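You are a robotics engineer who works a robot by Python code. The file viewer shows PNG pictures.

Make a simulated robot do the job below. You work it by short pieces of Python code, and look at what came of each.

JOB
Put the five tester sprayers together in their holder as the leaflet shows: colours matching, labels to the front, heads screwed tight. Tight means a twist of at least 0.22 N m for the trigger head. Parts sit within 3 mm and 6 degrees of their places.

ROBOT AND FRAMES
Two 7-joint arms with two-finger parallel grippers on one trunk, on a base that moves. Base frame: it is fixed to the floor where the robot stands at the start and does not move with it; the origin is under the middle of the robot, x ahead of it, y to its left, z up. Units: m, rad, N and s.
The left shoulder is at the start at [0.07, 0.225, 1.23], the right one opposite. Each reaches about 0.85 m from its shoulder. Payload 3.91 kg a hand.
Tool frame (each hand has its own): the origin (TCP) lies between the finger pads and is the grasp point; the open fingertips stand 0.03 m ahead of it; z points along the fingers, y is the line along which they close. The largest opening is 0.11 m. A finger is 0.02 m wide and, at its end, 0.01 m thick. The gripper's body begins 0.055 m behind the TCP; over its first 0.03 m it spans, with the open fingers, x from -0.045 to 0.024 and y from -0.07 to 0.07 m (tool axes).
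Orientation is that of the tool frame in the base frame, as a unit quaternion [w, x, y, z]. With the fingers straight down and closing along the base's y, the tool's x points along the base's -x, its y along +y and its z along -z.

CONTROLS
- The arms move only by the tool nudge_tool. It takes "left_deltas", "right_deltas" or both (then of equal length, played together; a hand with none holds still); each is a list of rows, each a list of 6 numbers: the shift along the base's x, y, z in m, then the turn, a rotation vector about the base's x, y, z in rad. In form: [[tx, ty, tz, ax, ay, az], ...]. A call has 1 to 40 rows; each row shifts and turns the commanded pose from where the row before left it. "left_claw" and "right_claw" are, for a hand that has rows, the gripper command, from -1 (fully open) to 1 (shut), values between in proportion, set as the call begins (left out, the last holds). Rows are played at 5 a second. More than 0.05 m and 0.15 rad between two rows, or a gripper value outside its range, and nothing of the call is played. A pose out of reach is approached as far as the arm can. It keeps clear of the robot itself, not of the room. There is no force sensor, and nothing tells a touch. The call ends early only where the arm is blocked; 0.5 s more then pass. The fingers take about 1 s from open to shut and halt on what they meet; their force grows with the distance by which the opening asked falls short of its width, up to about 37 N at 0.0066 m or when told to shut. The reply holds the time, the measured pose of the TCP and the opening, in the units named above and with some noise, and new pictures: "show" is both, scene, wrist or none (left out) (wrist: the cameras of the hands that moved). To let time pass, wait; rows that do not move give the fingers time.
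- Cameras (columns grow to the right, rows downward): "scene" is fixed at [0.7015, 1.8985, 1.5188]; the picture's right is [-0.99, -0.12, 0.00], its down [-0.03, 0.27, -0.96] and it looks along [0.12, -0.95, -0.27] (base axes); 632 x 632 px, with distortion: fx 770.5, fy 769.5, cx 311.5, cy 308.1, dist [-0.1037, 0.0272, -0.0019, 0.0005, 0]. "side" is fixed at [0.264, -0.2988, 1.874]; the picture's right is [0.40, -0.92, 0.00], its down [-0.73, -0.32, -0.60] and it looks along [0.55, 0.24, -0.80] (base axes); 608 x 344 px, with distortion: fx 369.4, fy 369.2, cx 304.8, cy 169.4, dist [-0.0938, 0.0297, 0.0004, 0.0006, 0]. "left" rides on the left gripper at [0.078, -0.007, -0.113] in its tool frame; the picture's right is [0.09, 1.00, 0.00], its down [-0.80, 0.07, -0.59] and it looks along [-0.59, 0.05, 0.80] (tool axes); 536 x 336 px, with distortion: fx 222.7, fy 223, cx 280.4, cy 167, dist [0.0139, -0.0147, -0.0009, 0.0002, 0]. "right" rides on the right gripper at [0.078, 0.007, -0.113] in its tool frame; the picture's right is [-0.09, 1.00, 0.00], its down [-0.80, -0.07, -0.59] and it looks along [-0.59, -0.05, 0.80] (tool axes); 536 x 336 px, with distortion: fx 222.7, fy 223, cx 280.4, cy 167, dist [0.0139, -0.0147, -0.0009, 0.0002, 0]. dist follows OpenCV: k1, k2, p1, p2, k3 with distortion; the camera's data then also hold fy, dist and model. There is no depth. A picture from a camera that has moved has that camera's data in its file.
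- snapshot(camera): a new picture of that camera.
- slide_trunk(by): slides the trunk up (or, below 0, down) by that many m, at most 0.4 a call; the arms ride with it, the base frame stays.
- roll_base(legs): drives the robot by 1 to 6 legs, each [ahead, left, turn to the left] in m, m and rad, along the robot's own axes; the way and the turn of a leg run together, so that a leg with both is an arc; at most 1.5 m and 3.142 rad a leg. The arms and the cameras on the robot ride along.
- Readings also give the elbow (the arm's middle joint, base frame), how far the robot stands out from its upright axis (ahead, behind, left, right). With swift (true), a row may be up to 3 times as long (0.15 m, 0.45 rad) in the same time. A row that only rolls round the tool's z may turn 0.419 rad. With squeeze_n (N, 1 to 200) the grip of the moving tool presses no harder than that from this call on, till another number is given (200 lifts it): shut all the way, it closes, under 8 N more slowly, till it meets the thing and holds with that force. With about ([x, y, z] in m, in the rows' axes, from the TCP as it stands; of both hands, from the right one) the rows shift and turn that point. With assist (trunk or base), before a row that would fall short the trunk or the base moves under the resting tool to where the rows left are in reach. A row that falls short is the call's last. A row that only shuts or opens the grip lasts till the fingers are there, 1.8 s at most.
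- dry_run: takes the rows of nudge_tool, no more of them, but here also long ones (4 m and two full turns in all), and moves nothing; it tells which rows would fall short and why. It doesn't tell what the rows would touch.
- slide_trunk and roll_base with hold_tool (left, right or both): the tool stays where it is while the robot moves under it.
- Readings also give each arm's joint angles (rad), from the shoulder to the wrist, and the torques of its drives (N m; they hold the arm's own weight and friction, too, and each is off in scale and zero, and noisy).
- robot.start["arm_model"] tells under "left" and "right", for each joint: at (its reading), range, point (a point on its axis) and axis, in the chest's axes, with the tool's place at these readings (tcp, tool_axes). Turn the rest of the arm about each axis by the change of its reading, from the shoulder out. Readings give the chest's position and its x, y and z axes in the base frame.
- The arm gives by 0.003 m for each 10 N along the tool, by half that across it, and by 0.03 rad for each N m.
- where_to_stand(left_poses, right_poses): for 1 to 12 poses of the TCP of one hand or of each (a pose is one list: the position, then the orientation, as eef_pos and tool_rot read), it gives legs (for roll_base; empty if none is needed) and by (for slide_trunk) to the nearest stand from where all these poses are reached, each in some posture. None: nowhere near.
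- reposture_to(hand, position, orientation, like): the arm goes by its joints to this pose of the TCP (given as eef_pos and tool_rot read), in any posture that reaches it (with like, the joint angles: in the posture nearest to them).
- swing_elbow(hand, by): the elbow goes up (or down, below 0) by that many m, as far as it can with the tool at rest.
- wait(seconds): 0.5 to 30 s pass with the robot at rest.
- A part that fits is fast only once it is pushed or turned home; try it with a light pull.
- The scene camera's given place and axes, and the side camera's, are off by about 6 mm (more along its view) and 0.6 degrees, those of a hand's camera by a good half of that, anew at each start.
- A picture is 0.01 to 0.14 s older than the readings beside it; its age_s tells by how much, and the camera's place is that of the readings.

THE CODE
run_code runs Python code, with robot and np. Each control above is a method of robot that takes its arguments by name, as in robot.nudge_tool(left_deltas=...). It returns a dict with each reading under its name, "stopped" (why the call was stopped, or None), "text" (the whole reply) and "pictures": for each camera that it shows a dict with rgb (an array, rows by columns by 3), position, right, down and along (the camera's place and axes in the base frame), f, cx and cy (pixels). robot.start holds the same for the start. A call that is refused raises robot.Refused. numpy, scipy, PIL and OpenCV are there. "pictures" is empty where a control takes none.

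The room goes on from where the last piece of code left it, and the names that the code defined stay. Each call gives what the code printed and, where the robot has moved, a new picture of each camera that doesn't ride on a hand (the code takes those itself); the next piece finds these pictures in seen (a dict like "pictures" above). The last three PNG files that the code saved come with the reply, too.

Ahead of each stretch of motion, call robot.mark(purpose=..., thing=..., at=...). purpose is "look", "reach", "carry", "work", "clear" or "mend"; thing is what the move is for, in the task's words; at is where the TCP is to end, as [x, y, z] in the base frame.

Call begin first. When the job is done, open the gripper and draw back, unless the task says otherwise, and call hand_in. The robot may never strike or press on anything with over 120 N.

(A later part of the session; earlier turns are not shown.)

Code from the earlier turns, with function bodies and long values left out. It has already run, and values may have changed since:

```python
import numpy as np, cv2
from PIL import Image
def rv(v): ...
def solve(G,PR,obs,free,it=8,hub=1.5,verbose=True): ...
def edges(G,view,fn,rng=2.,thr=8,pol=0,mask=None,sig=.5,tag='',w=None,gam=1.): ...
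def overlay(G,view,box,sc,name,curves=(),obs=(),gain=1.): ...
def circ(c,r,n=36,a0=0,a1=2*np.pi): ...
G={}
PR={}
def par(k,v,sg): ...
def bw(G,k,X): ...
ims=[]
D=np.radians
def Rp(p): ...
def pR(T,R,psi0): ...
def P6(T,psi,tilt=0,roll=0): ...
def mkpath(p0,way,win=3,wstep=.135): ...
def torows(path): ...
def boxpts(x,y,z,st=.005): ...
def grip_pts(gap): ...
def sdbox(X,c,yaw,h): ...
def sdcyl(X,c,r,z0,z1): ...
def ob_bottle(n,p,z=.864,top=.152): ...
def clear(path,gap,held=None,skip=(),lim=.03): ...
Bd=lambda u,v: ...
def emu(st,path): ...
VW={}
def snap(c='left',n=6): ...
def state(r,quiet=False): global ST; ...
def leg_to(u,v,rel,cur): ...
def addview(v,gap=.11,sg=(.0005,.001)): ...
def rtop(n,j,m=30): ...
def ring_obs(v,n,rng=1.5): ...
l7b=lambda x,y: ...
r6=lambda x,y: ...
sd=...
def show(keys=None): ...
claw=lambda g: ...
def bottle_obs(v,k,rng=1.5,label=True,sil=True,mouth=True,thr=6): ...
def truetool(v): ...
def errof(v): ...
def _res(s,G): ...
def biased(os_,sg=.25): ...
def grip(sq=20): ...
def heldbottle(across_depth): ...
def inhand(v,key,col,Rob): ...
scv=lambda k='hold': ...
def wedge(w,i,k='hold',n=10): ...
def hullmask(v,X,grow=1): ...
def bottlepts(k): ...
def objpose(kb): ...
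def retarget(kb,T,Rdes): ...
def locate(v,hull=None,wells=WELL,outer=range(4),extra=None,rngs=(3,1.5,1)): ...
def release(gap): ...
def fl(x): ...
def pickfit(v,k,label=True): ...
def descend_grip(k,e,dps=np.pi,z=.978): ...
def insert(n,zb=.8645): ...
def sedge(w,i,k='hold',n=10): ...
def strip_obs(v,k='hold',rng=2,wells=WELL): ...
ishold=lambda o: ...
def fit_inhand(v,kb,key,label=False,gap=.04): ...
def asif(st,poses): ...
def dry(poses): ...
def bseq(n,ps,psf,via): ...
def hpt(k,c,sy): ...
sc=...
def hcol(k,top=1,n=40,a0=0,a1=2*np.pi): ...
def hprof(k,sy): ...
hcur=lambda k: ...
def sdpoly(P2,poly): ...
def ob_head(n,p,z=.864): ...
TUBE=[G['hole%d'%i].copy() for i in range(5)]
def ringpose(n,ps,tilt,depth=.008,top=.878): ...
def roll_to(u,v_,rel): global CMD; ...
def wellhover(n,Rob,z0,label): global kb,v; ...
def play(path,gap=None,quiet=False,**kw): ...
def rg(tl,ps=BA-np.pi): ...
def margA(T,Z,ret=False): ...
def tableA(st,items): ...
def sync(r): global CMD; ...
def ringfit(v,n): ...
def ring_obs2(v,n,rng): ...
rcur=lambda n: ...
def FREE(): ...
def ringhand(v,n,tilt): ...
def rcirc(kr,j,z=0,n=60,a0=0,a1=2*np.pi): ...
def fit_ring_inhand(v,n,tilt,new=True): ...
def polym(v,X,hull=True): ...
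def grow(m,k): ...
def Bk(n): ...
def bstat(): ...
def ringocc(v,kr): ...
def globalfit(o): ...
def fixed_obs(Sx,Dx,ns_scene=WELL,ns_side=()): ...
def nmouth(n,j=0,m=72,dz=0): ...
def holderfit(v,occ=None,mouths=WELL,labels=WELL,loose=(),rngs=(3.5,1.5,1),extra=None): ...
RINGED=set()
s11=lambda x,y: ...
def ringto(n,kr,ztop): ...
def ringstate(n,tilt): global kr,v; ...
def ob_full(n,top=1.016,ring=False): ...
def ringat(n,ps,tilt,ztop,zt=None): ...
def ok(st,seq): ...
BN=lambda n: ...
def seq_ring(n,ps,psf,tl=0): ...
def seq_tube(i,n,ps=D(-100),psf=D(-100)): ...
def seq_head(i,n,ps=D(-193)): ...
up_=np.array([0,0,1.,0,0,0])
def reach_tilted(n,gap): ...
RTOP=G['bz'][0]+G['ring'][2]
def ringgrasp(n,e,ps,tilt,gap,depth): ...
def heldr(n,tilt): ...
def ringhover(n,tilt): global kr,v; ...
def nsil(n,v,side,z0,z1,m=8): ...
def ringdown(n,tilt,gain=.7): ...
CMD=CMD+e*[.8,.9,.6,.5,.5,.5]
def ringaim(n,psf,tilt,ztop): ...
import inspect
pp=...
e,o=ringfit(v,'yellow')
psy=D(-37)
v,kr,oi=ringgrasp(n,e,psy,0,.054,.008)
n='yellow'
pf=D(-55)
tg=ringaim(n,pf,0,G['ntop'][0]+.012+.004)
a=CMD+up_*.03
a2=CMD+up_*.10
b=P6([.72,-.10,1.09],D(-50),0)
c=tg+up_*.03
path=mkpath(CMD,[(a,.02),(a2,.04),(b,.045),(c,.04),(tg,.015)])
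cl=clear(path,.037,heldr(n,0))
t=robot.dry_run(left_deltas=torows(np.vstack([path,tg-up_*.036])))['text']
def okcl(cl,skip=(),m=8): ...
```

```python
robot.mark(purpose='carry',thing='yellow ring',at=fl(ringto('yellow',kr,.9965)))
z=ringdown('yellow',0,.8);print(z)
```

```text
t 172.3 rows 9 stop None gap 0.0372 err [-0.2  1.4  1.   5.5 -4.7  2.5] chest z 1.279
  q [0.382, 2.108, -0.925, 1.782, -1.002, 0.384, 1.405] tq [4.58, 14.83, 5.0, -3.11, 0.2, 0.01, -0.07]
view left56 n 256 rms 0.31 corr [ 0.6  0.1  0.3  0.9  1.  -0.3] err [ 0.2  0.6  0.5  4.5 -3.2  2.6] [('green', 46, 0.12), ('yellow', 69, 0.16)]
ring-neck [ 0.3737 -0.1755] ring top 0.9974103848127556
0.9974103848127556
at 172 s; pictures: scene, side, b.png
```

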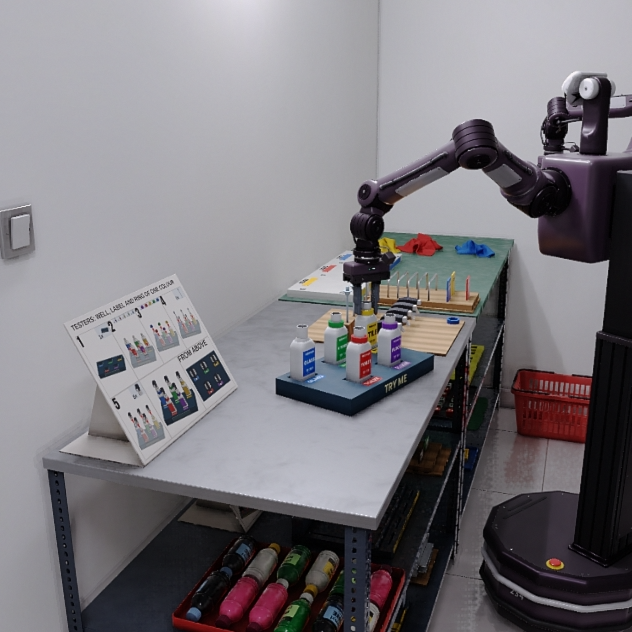

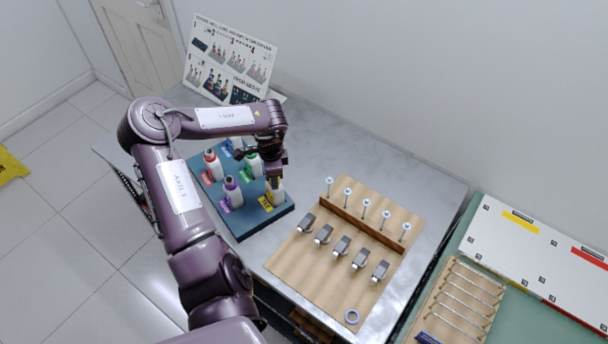

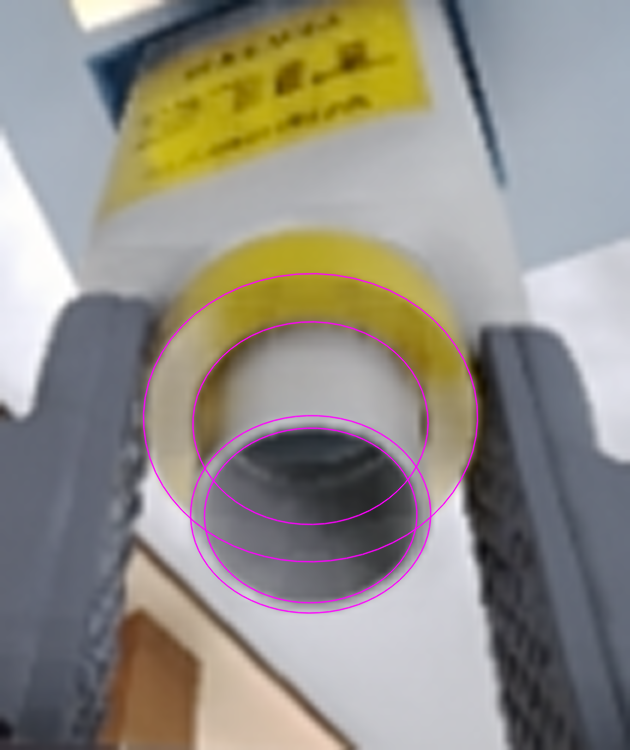

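```python
RINGED.add('yellow');ob_full('yellow',ring=True)
n='blue';psy=D(-70)
hv=ringpose(n,psy,0,.008,RTOP)+up_*.045
a=CMD+up_*.04; b=P6([.72,-.07,1.085],D(-60),0); d=hv+up_*.04
path=mkpath(CMD,[(a,.02),(b,.04),(d,.045),(hv,.02)])
cl=clear(path,.054);print(len(path),cl,clear(np.array([hv-up_*.045,hv-up_*.02]),.054))
t=robot.dry_run(left_deltas=torows(np.vstack([path,hv-up_*.045])))['text'];print(t)
assert 'every' in t;okcl(cl,('Byellow',),12)
robot.mark(purpose='clear',thing='yellow ring',at=fl(a));release(.054)
robot.mark(purpose='reach',thing='blue ring',at=fl(hv))
r=play(path,.054)
v=snap();addview(v,ST['left_finger_gap'],(.001,.002))
e,o=ringfit(v,n)
overlay(G,v,(0,0,536,336),2.5,'a.png',[rtop(n,j,60) for j in(0,1)]+hcur('hd4'),o)
```

```text
18 {'Byellow': 7} {'board': 3}
every row is in reach
open 0.0539 t 173.1
t 177.5 rows 17 stop None gap 0.0539 err [-0.8  0.5  0.5 -0.  -0.8  3.4] chest z 1.2787
  q [-1.019, 2.463, 0.644, 2.258, -0.888, 0.005, 2.538] tq [13.65, 1.43, 4.7, -0.34, 0.02, 0.09, 0.01]
r_blue [ 0.5629 -0.3089] err [-0.6  1.1  0.1 -0.8 -1.4  2.5] [('rblue0', 60, 0.07, 0.09), ('rblue1', 60, -0.03, 0.13)]
at 178 s; pictures: scene, side, a.png
```

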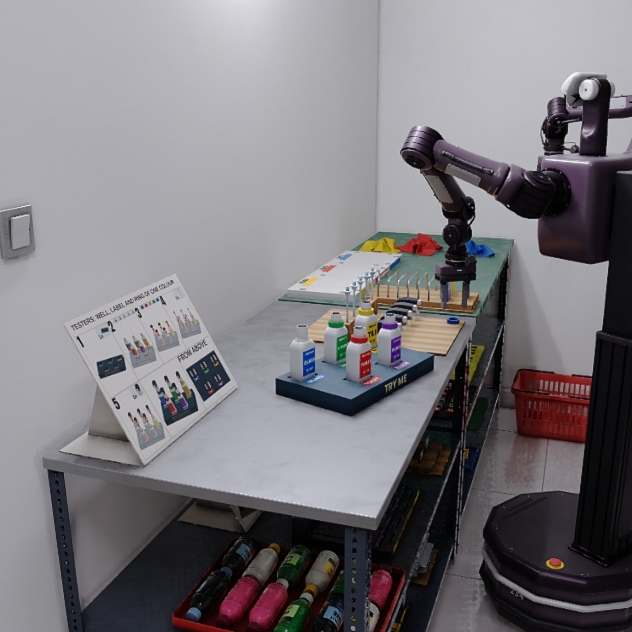

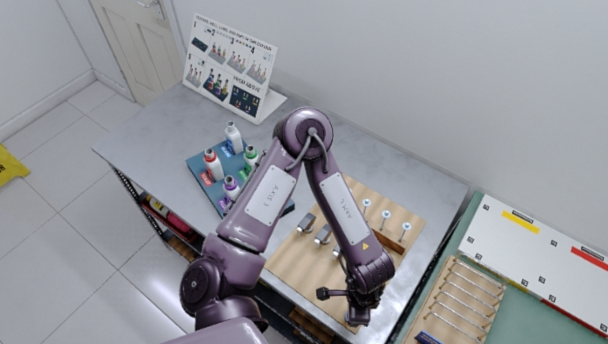

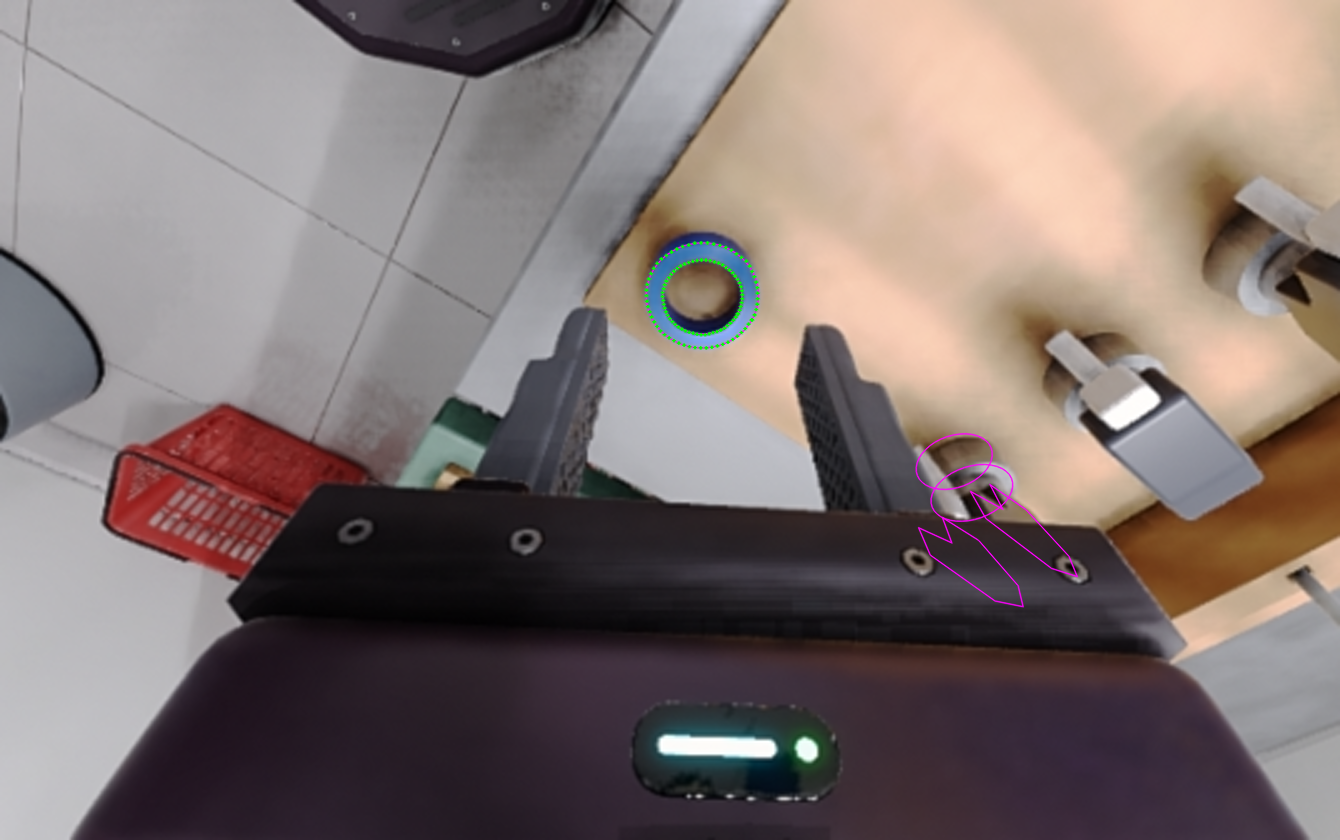

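```python
n='blue'
robot.mark(purpose='reach',thing='blue ring',at=fl(ringpose(n,psy,0,.008,RTOP)))
v,kr,oi=ringgrasp(n,e,psy,0,.054,.008)
overlay(G,v,(200,60,380,200),4,'b.png',[rcirc(kr,0),rcirc(kr,1)],oi)
assert .035<ST['left_finger_gap']<.039
pf=D(-60)
tg=ringaim(n,pf,0,G['ntop'][0]+.012+.004)
a=CMD+up_*.03;a2=CMD+up_*.10;a2[:2]+=[.02,.03];b=P6([.75,-.04,1.10],D(-65),0);c=tg+up_*.035
path=mkpath(CMD,[(a,.02),(a2,.04),(b,.047),(c,.045),(tg,.015)])
cl=clear(path,.037,heldr(n,0));print(len(path),cl)
t=robot.dry_run(left_deltas=torows(np.vstack([path,tg-up_*.036])))['text'];print(t)
assert 'every' in t;okcl(cl,('board','Bblue'),12)
robot.mark(purpose='carry',thing='blue ring',at=fl(tg))
r=play(path)
o=ringhover(n,0)
```

```text
{'board': 3}
t 178.8 rows 5 stop None gap 0.0539 err [ 0.5  1.3 -1.3  0.1 -3.   5.6] chest z 1.2787
  q [-1.157, 2.512, 0.611, 2.171, -0.808, -0.084, 2.501] tq [14.49, 1.11, 4.44, 0.71, 0.07, -0.06, -0.08]
gap 0.0367 t 180.4 [14.56, 1.73, 4.9, 1.06, -0.08, 0.06, -0.06]
ir_blue [ 0.1  0.4 21.5 -1.1  1.3 -0. ] [0.2 0.  0.3 3.5 4.8 0.1] [('in', 57, 0.19, 0.22), ('of', 21, -0.1, 0.14), ('ob', 24, -0.19, 0.1)]
24 {'board': 3, 'Bblue': 9, '*board': 0, '*Bblue': 7}
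every row is in reach
t 186.4 rows 23 stop None gap 0.0367 err [ 0.6  0.  -0.3  1.5  2.6 -1.6] chest z 1.2785
  q [-0.717, 1.883, -0.635, 0.52, -0.588, 1.234, 1.026] tq [5.49, 18.49, -1.21, -10.64, -0.03, -0.03, -0.02]
ir_blue [ 0.2  0.3 21.3 -0.9  2.3 -0. ] [0.1 0.  0.2 2.8 3.3 0.1] [('in', 56, 0.16, 0.21), ('of', 18, -0.08, 0.22), ('ob', 24, -0.13, 0.11)]
view left59 n 339 rms 0.31 corr [ 0.4  0.1 -1.8 -0.3 -2.8 -2.4] err [0.5 0.6 1.  0.1 3.7 2.2] [('blue', 29, 0.26), ('green', 31, 0.12), ('yellow', 17, 0.19), ('red', 49, 0.15)]
ring-neck [-0.5799  1.3659] 1.0331927762836473 lean [-3.3956 -0.3732]
{'blue': ([1.2, -1.3], -1.7), 'green': ([-0.3, -0.0], 1.9), 'yellow': ([0.2, 0.4], -1.4), 'red': ([0.2, -0.5], 1.5), 'purple': ([-0.7, -0.9], 1.3)}
at 186 s; pictures: scene, side, b.png, a.png
```

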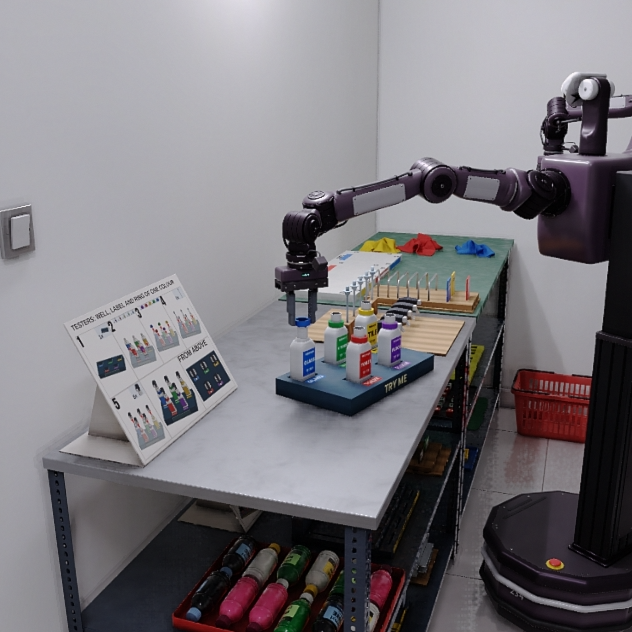

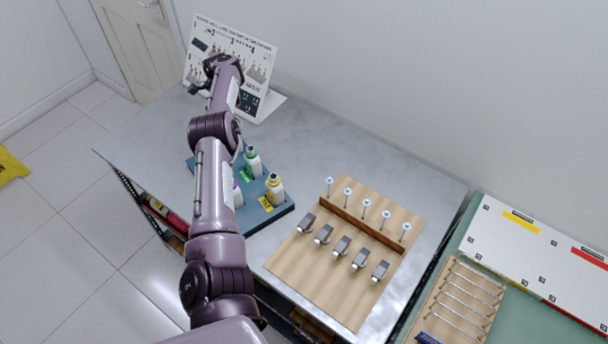

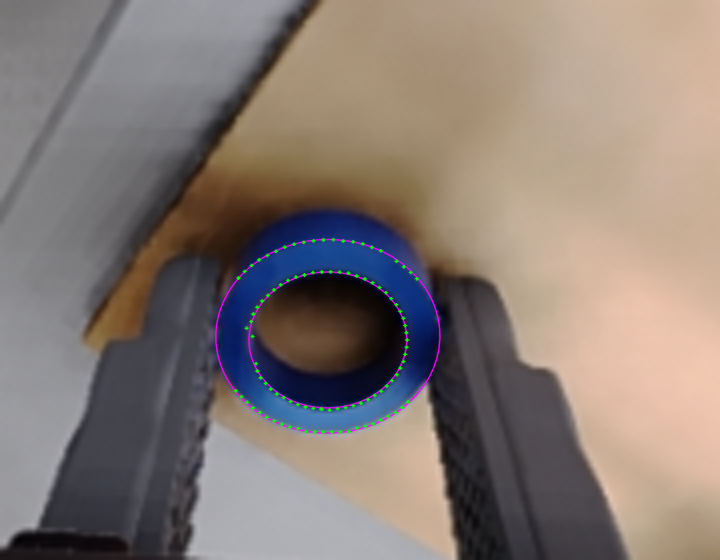

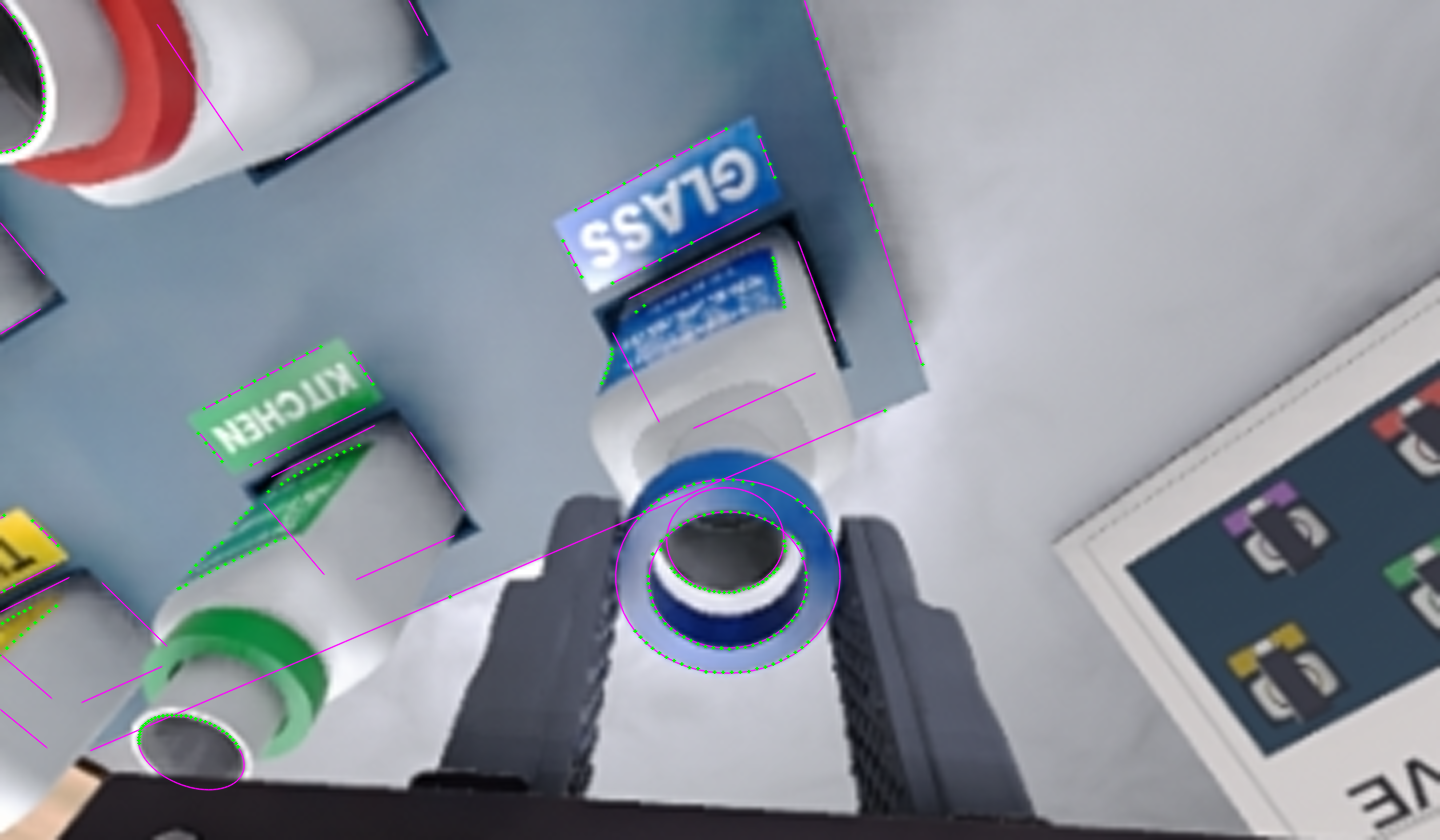

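```python
vl=v
robot.mark(purpose='carry',thing='blue ring',at=fl(ringto('blue',kr,.9965)))
z=ringdown('blue',0,.8);print(z)
overlay(G,vl,(336,60,536,336),4,'a.png',[])
```

```text
t 188.3 rows 9 stop None gap 0.0367 err [-0.1  1.   1.7  0.4 -1.7  1.3] chest z 1.2794
  q [-0.834, 1.845, -0.541, 0.529, -0.476, 1.185, 1.124] tq [5.01, 14.4, -0.05, -9.47, 0.34, 0.18, -0.03]
view left60 n 338 rms 0.35 corr [-0.5  1.  -0.3  1.9 -0.8 -0.8] err [0.3 0.1 2.7 0.7 1.2 3.1] [('blue', 49, 0.14), ('yellow', 20, 0.26), ('red', 49, 0.12)]
ring-neck [-0.3774 -1.0084] ring top 0.9981387574144507
0.9981387574144507
at 188 s; pictures: scene, side, b.png, a.png
```

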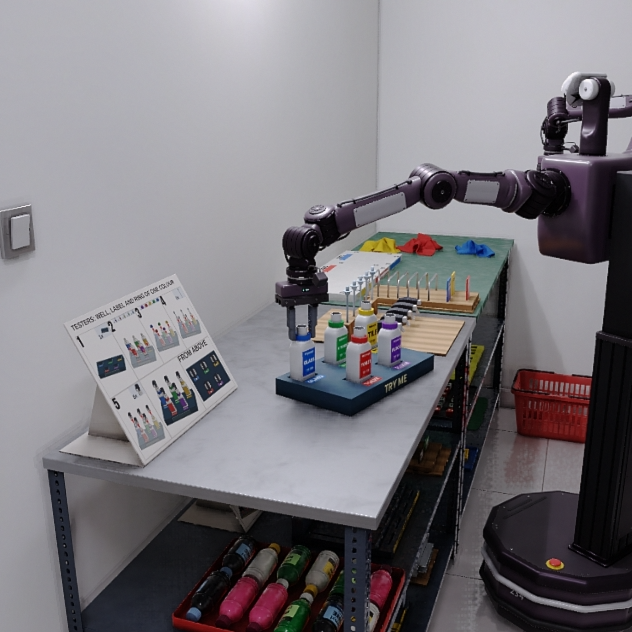

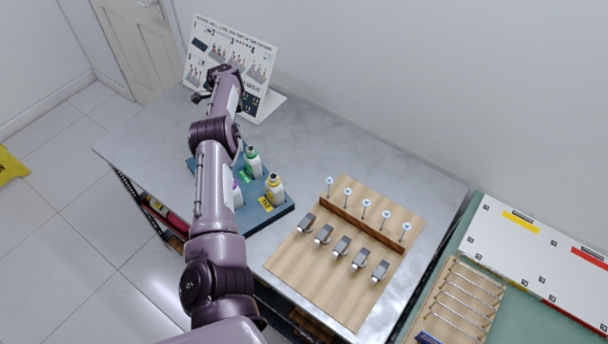

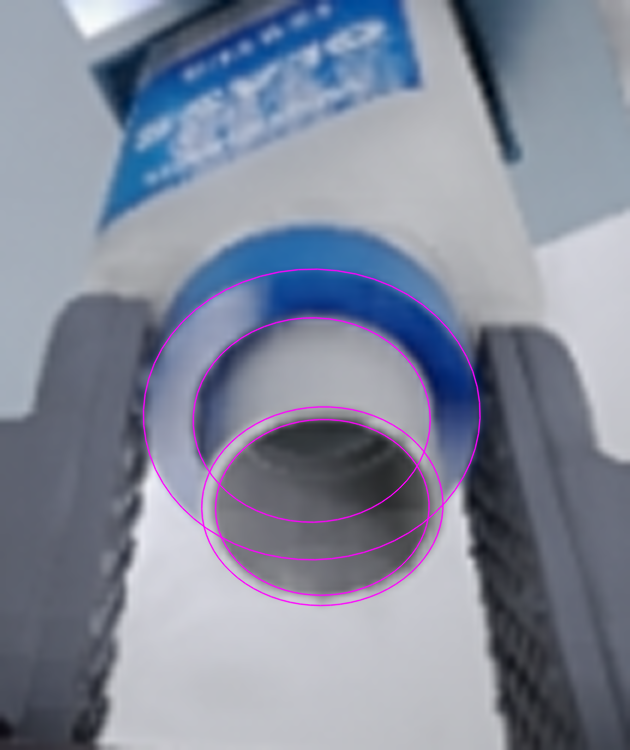

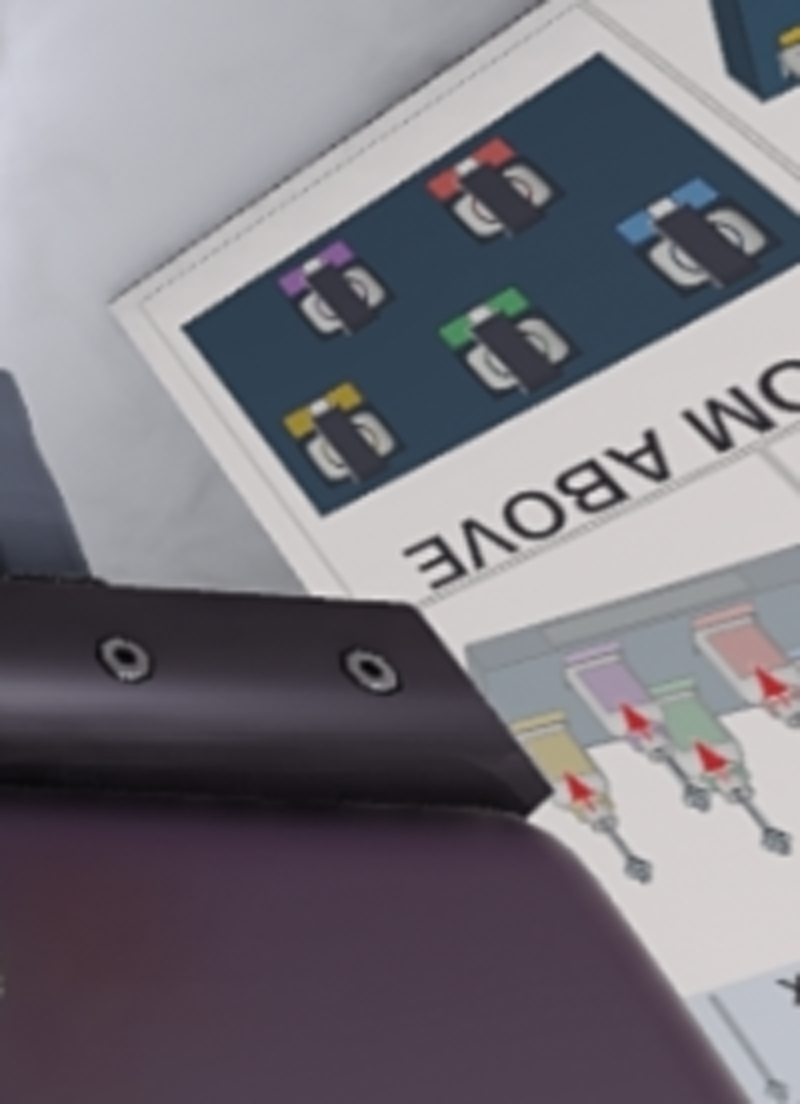

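```python
RINGED.add('blue');ob_full('blue',ring=True)
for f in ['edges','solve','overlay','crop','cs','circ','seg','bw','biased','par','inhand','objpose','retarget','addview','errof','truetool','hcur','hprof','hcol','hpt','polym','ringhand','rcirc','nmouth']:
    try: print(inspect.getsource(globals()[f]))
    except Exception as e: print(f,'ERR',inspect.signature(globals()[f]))
print([k for k in VW]);print(TUBE)
v=VW['left49'];print([a for a in dir(v) if a[0]!='_'])
```

```text
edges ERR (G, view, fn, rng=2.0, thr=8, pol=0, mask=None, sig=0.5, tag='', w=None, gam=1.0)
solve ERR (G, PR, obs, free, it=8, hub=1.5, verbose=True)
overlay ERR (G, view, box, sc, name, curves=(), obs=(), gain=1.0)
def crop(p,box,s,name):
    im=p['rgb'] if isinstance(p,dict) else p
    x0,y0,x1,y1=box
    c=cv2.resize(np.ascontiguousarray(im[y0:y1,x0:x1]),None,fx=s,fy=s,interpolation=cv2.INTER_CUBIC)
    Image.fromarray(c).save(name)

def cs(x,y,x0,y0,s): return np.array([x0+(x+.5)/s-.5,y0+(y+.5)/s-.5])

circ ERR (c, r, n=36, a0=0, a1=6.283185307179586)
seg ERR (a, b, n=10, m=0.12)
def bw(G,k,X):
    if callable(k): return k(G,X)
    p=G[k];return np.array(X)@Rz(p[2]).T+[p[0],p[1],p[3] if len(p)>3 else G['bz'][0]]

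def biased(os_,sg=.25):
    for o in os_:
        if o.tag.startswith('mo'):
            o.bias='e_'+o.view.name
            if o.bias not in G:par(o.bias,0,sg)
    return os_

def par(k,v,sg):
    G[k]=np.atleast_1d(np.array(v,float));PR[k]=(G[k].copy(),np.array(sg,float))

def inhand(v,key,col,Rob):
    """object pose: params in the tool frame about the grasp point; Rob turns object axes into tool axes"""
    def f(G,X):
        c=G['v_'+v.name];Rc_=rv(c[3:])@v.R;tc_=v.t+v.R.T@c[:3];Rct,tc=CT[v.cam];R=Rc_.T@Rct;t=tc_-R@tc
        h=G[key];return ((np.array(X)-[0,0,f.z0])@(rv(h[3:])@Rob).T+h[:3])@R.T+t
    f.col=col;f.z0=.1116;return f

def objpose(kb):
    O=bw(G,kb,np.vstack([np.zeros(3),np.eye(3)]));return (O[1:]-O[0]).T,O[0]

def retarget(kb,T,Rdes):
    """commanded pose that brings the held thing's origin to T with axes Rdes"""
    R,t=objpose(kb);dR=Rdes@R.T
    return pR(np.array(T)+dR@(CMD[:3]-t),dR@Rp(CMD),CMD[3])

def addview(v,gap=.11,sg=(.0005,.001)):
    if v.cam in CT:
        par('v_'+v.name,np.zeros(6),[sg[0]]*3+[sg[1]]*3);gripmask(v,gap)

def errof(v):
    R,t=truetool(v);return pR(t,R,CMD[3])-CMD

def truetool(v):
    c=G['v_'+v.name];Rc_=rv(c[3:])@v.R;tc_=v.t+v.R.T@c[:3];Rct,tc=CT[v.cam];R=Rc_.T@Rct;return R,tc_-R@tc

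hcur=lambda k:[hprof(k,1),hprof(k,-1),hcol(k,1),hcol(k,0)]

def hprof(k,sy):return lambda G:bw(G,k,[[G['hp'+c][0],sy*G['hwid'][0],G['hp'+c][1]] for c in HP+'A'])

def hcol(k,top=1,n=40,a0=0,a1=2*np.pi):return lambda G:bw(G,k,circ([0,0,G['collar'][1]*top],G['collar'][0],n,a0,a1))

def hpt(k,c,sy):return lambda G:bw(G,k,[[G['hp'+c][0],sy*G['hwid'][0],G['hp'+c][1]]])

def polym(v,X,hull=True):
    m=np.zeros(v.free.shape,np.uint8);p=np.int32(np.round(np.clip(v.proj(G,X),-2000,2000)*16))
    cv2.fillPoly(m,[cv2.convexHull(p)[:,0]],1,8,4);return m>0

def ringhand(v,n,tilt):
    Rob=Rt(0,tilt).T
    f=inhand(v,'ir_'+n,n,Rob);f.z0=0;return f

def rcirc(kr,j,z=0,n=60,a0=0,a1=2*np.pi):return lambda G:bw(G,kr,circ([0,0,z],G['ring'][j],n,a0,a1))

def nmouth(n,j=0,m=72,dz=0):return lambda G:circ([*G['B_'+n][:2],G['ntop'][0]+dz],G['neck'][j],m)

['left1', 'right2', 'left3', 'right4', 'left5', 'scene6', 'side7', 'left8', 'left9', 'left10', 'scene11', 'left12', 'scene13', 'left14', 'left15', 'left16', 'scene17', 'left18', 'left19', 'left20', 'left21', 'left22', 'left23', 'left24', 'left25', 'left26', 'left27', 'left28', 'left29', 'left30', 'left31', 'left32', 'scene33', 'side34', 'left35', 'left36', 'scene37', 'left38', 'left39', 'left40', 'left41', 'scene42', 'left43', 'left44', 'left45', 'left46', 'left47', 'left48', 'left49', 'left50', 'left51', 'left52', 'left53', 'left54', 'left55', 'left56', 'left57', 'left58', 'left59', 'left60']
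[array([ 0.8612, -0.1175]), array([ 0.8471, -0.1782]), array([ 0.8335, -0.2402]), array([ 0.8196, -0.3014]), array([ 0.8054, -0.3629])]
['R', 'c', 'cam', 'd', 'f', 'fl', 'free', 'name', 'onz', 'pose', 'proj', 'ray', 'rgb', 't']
at 188 s; pictures: none, as the robot has not moved
```

```python
tiles=[]
for nm,vv in VW.items():
    if vv.cam not in('left','right'):continue
    for i in range(5):
        X=np.array([[*TUBE[i],1.005]]);R_,t_=vv.pose(G)[:2];d=np.linalg.norm(X[0]-t_)
        try:p=vv.proj(G,X)[0]
        except Exception as ex:continue
        zc=(vv.R@(X[0]-vv.t))[2]
        if zc>.05 and 10<p[0]<526 and 10<p[1]<326 and vv.free[int(p[1]),int(p[0])] and d<.42:
            tiles.append((d,nm,i,p))
tiles.sort(key=lambda x:x[0]);print([(round(d,2),nm,i,p.round(0).tolist()) for d,nm,i,p in tiles])
def tile(vv,p,w,s,lab=''):
    M=np.array([[1/s,0,p[0]-w/2],[0,1/s,p[1]-w/2]]);im=cv2.warpAffine(vv.rgb,M,(int(w*s),int(w*s)),flags=cv2.INTER_CUBIC|cv2.WARP_INVERSE_MAP).copy()
    cv2.putText(im,lab,(3,14),0,.5,(255,0,0),1);return im
ims=[tile(VW[nm],p,60,5,'%s t%d %.2f'%(nm,i,d)) for d,nm,i,p in tiles[:15]]
while len(ims)%5:ims.append(ims[0]*0)
Image.fromarray(np.vstack([np.hstack(ims[i:i+5]) for i in range(0,len(ims),5)])).save('a.png')
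```

```text
Traceback (most recent call last):
  File "code96", line 9, in <module>
    if zc>.05 and 10<p[0]<526 and 10<p[1]<326 and vv.free[int(p[1]),int(p[0])] and d<.42:
                                                  ^^^^^^^
AttributeError: 'View' object has no attribute 'free'
at 188 s; pictures: none, as the robot has not moved
```

```python
tiles=[]
for nm,vv in VW.items():
    if vv.cam not in('left','right'):continue
    fr=getattr(vv,'free',None)
    for i in range(5):
        X=np.array([[*TUBE[i],1.005]]);d=np.linalg.norm(X[0]-vv.t)
        try:p=vv.proj(G,X)[0]
        except Exception as ex:continue
        zc=(vv.R@(X[0]-vv.t))[2]
        if zc>.05 and 10<p[0]<526 and 10<p[1]<326 and (fr is None or fr[int(p[1]),int(p[0])]) and d<.45:
            tiles.append((d,nm,i,p))
tiles.sort(key=lambda x:x[0]);print([(round(float(d),2),nm,i,p.round(0).tolist()) for d,nm,i,p in tiles])
def tile(vv,p,w,s,lab=''):
    M=np.array([[1/s,0,p[0]-w/2],[0,1/s,p[1]-w/2]]);im=cv2.warpAffine(vv.rgb,M,(int(w*s),int(w*s)),flags=cv2.INTER_CUBIC|cv2.WARP_INVERSE_MAP).copy()
    cv2.putText(im,lab,(3,14),0,.5,(255,0,0),1);return im
ims=[tile(VW[nm],p,60,5,'%s t%d %.2f'%(nm,i,d)) for d,nm,i,p in tiles[:15]]
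while len(ims)%5:ims.append(ims[0]*0)
Image.fromarray(np.vstack([np.hstack(ims[i:i+5]) for i in range(0,len(ims),5)])).save('a.png')
```

```text
[(0.16, 'left9', 2, [493.0, 193.0]), (0.19, 'left27', 3, [195.0, 69.0]), (0.19, 'left26', 1, [261.0, 28.0]), (0.21, 'left26', 2, [241.0, 110.0]), (0.21, 'left8', 2, [419.0, 124.0]), (0.22, 'left8', 0, [282.0, 190.0]), (0.23, 'left8', 3, [512.0, 79.0]), (0.24, 'left23', 2, [299.0, 182.0]), (0.24, 'left23', 1, [239.0, 182.0]), (0.25, 'left5', 1, [245.0, 189.0]), (0.28, 'left23', 4, [418.0, 184.0]), (0.31, 'left49', 1, [184.0, 175.0]), (0.31, 'left3', 2, [272.0, 141.0]), (0.31, 'left1', 2, [273.0, 140.0]), (0.31, 'left3', 1, [319.0, 140.0]), (0.31, 'left1', 1, [319.0, 140.0]), (0.32, 'left3', 3, [226.0, 141.0]), (0.32, 'left1', 3, [227.0, 140.0]), (0.33, 'left20', 2, [486.0, 210.0]), (0.33, 'left49', 2, [131.0, 171.0]), (0.33, 'left39', 0, [49.0, 262.0]), (0.34, 'left40', 0, [50.0, 259.0]), (0.37, 'left49', 3, [77.0, 166.0]), (0.41, 'left49', 4, [23.0, 161.0]), (0.42, 'left52', 1, [36.0, 227.0]), (0.43, 'left50', 1, [48.0, 199.0]), (0.43, 'left51', 1, [53.0, 203.0])]
at 188 s; pictures: a.png
```

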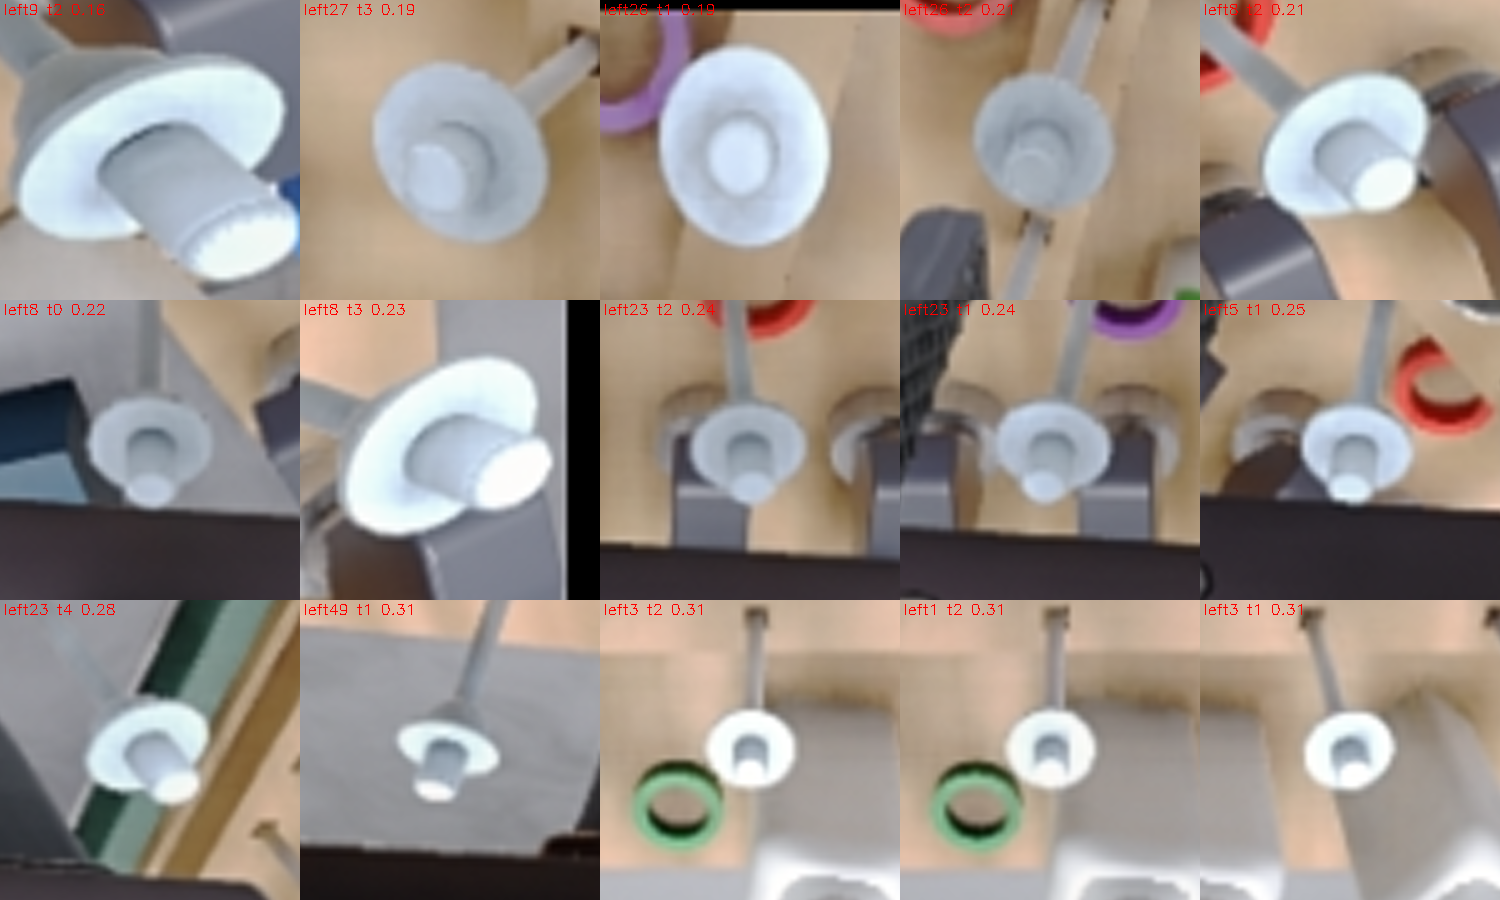

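```python
par('tb',[.012,.0048,.013,.0025],[.003,.002,.003,.001]) # flange r, knob r, knob h, stem r
par('tz',[1.005],[.005])
for i in range(5):par('tu%d'%i,[*TUBE[i],0,0],[.003,.003,.02,.02])
def TK(i):
    def f(G,X):
        p=G['tu%d'%i];return np.array(X)@rv(np.array([-p[3],p[2],0])).T+[p[0],p[1],G['tz'][0]]
    return f
def camin(vv,k):
    R,t=objpose(k);return R.T@(vv.pose(G)[1]-t)
def sil(vv,k,rad,z0,z1,s,n=10):
    c=camin(vv,k);a=np.arctan2(c[1],c[0]);d=np.hypot(c[0],c[1])
    def f(G):
        r=rad(G) if callable(rad) else rad
        b=a+s*np.arccos(min(r/d,.99));zz=np.linspace(z0,z1,n)[::s]
        return bw(G,k,np.c_[np.full(n,r*np.cos(b)),np.full(n,r*np.sin(b)),zz])
    return f
def tfl(k,n=48,a0=0,a1=2*np.pi):return lambda G:bw(G,k,circ([0,0,0],G['tb'][0],n,a0,a1))
def tkn(k,n=24,a0=0,a1=2*np.pi,z=1):return lambda G:bw(G,k,circ([0,0,G['tb'][2]*z],G['tb'][1],n,a0,a1))
def tcur(vv,k,z1=-.085):return [tfl(k),tkn(k)]+[sil(vv,k,lambda G:G['tb'][1],0,G['tb'][2],s) for s in(1,-1)]+[sil(vv,k,lambda G:G['tb'][3],-.02,z1,s) for s in(1,-1)]
print([ (nm,'v_'+nm in G, hasattr(VW[nm],'free')) for nm in('left9','left27','left26','left8','left23','left5','left49','left3','left20')])
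def otile(vv,p,w,s,cur,obs=(),lab=''):
    im=tile(vv,p,w,s,lab)
    for c in cur:
        q=(vv.proj(G,c(G))-(np.array(p)-w/2))*s;cv2.polylines(im,[np.int32(np.round(q*16))],False,(255,0,255),1,cv2.LINE_AA,4)
    for o in obs:
        if o.view is vv:
            for q in (o.uv-(np.array(p)-w/2))*s:cv2.circle(im,tuple(int(x) for x in np.round(q)),1,(0,255,0),-1)
    return im
def sheet(ims,nc,name):
    ims=list(ims)
    while len(ims)%nc:ims.append(ims[0]*0)
    Image.fromarray(np.vstack([np.hstack(ims[i:i+nc]) for i in range(0,len(ims),nc)])).save(name)
sheet([otile(VW[nm],p,75,4,tcur(VW[nm],TK(i)),(),'%s t%d'%(nm,i)) for d,nm,i,p in tiles[:15]],5,'a.png')
```

```text
[('left9', True, True), ('left27', True, True), ('left26', True, True), ('left8', True, True), ('left23', True, True), ('left5', True, True), ('left49', True, True), ('left3', True, True), ('left20', True, True)]
at 188 s; pictures: a.png
```

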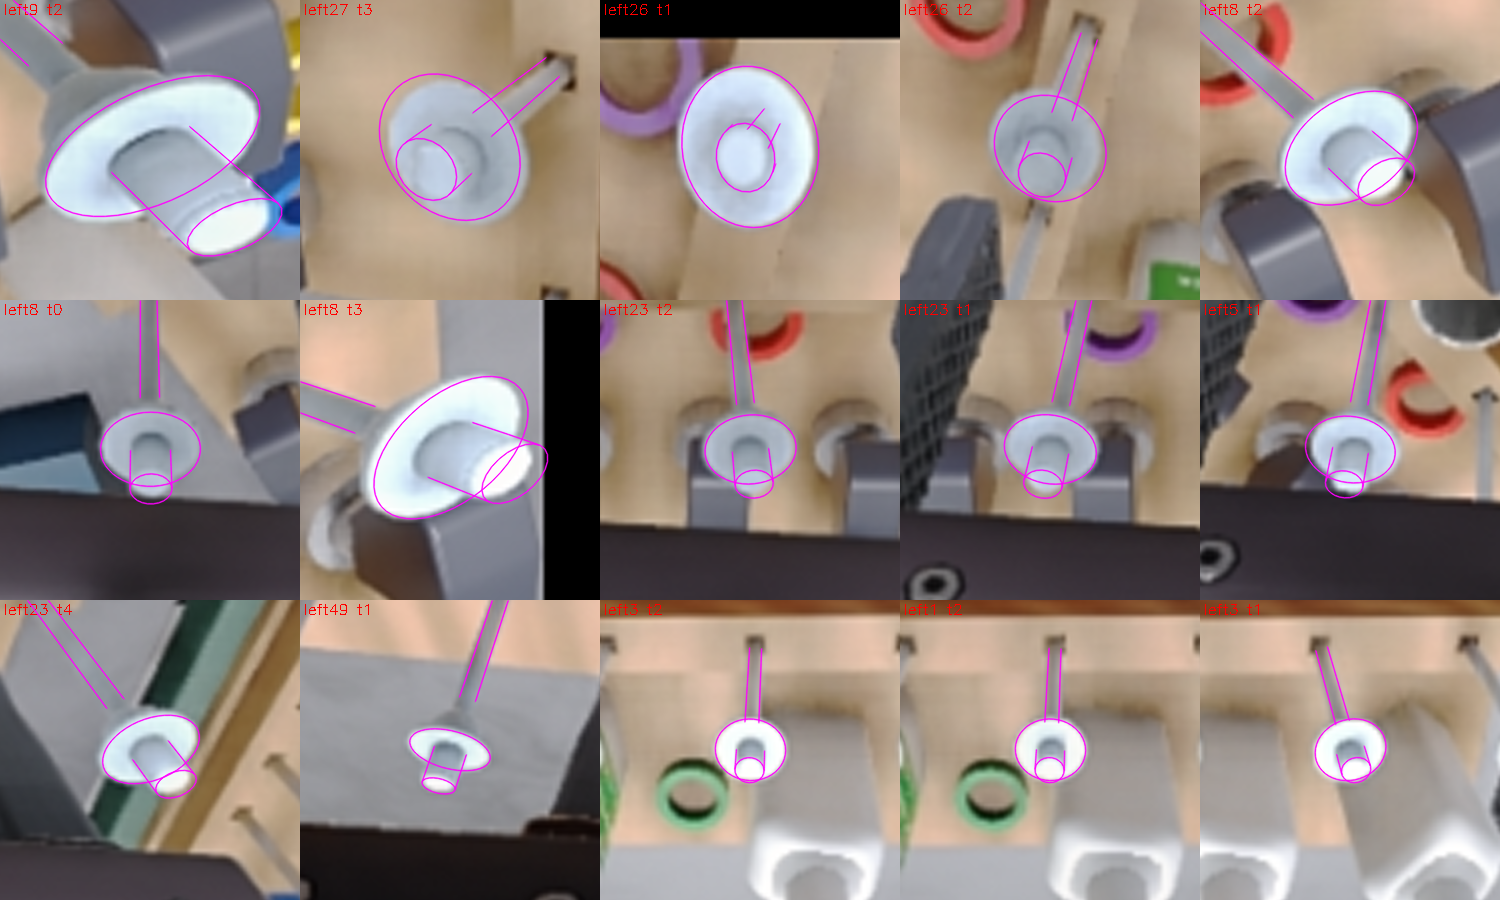

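```python
def tube_obs(vv,k,rng,tag='',stem=True,knob=True):
    f0=vv.free
    kn=polym(vv,np.vstack([tkn(k)(G),tkn(k,z=0)(G)]))
    vv.free=f0&~grow(kn,2);o=edges(G,vv,tfl(k),rng=rng,tag='fl'+tag,sig=.35,thr=6)
    c=camin(vv,k);a=np.arctan2(c[1],c[0])
    if knob:
        vv.free=f0
        for s in(1,-1):o+=edges(G,vv,sil(vv,k,lambda G:G['tb'][1],.001,G['tb'][2]-.001,s,6),rng=rng,tag='ks'+tag,sig=.6,thr=6)
        vv.free=f0&~grow(polym(vv,tfl(k)(G)),1);o+=edges(G,vv,tkn(k,12,a+np.pi-1,a+np.pi+1),rng=rng,tag='kt'+tag,sig=.5,thr=6)
    if stem:
        vv.free=f0&~grow(polym(vv,np.vstack([tfl(k)(G),bw(G,k,circ([0,0,-.008],.01,12))])),2)
        for s in(1,-1):o+=edges(G,vv,sil(vv,k,lambda G:G['tb'][3],-.016,-.085,s,14),rng=min(rng,1.5),tag='st'+tag,sig=.6,thr=4)
    vv.free=f0;return o
use=[t for t in tiles if t[1] not in('left1',) and t[0]<.34]
for rr in(2.5,1.5,1):
    ot=sum([tube_obs(VW[nm],TK(i),rr,'%s_%d'%(nm,i)) for d,nm,i,p in use],[])
    for nm in set(u[1] for u in use):
        if rr==2.5:PR['v_'+nm]=(G['v_'+nm].copy(),np.array([.0005]*3+[.001]*3))
    sd=solve(G,PR,ot,['tb','tz']+['tu%d'%i for i in range(5)]+['v_'+nm for nm in set(u[1] for u in use)],verbose=False)
for k in ['tb','tz']+['tu%d'%i for i in range(5)]:print(k,(G[k]*1000).round(2),(sd[k]*1000).round(2))
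sheet([otile(VW[nm],p,75,4,tcur(VW[nm],TK(i)),ot,'%s t%d'%(nm,i)) for d,nm,i,p in use[:15]],5,'a.png')
sc=snap('scene') ;print(type(sc))
X=bw(G,TK(0),[[0,0,-.02]]);pp=sc.proj(G,X)[0]
sheet([otile(sc,pp,70,10,[],()),otile(sc,pp,70,10,sum([tcur(sc,TK(i)) for i in (0,)],[]),())],2,'b.png')
```

```text
Traceback (most recent call last):
  File "code99", line 16, in <module>
    ot=sum([tube_obs(VW[nm],TK(i),rr,'%s_%d'%(nm,i)) for d,nm,i,p in use],[])
            ~~~~~~~~^^^^^^^^^^^^^^^^^^^^^^^^^^^^^^^^
  File "code99", line 2, in tube_obs
    f0=vv.free
       ^^^^^^^
AttributeError: 'View' object has no attribute 'free'
at 188 s; pictures: none, as the robot has not moved
```

```python
use=[t for t in tiles if t[1] not in('left1',) and t[0]<.34 and getattr(VW[t[1]],'free',None) is not None and 'v_'+t[1] in G]
for rr in(2.5,1.5,1):
    ot=sum([tube_obs(VW[nm],TK(i),rr,'%s_%d'%(nm,i)) for d,nm,i,p in use],[])
    for nm in set(u[1] for u in use):
        if rr==2.5:PR['v_'+nm]=(G['v_'+nm].copy(),np.array([.0005]*3+[.001]*3))
    sd=solve(G,PR,ot,['tb','tz']+['tu%d'%i for i in range(5)]+['v_'+nm for nm in set(u[1] for u in use)],verbose=False)
for k in ['tb','tz']+['tu%d'%i for i in range(5)]:print(k,(G[k]*1000).round(2),(sd[k]*1000).round(2))
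sheet([otile(VW[nm],p,75,4,tcur(VW[nm],TK(i)),ot,'%s t%d'%(nm,i)) for d,nm,i,p in use[:15]],5,'a.png')
sc=snap('scene') ;print(type(sc))
X=bw(G,TK(0),[[0,0,-.02]]);pp=sc.proj(G,X)[0]
sheet([otile(sc,pp,70,10,[],()),otile(sc,pp,70,10,sum([tcur(sc,TK(i)) for i in (0,)],[]),())],2,'b.png')
```

```text
tb [11.97  4.92 11.86  2.82] [0.02 0.05 0.08 0.04]
tz [1004.17] [0.28]
tu0 [ 861.1  -117.62    9.39    1.29] [ 0.29  0.34 12.9  13.15]
tu1 [ 847.08 -178.98   -1.68    4.49] [0.22 0.19 3.89 2.18]
tu2 [ 833.1  -240.13    1.18   -0.83] [0.22 0.2  2.09 1.29]
tu3 [ 819.23 -301.41    5.8     4.08] [0.23 0.24 3.5  2.2 ]
tu4 [ 805.31 -363.09   19.65    4.89] [ 0.36  0.38 11.44  7.62]
<class 'View'>
at 188 s; pictures: a.png, b.png
```

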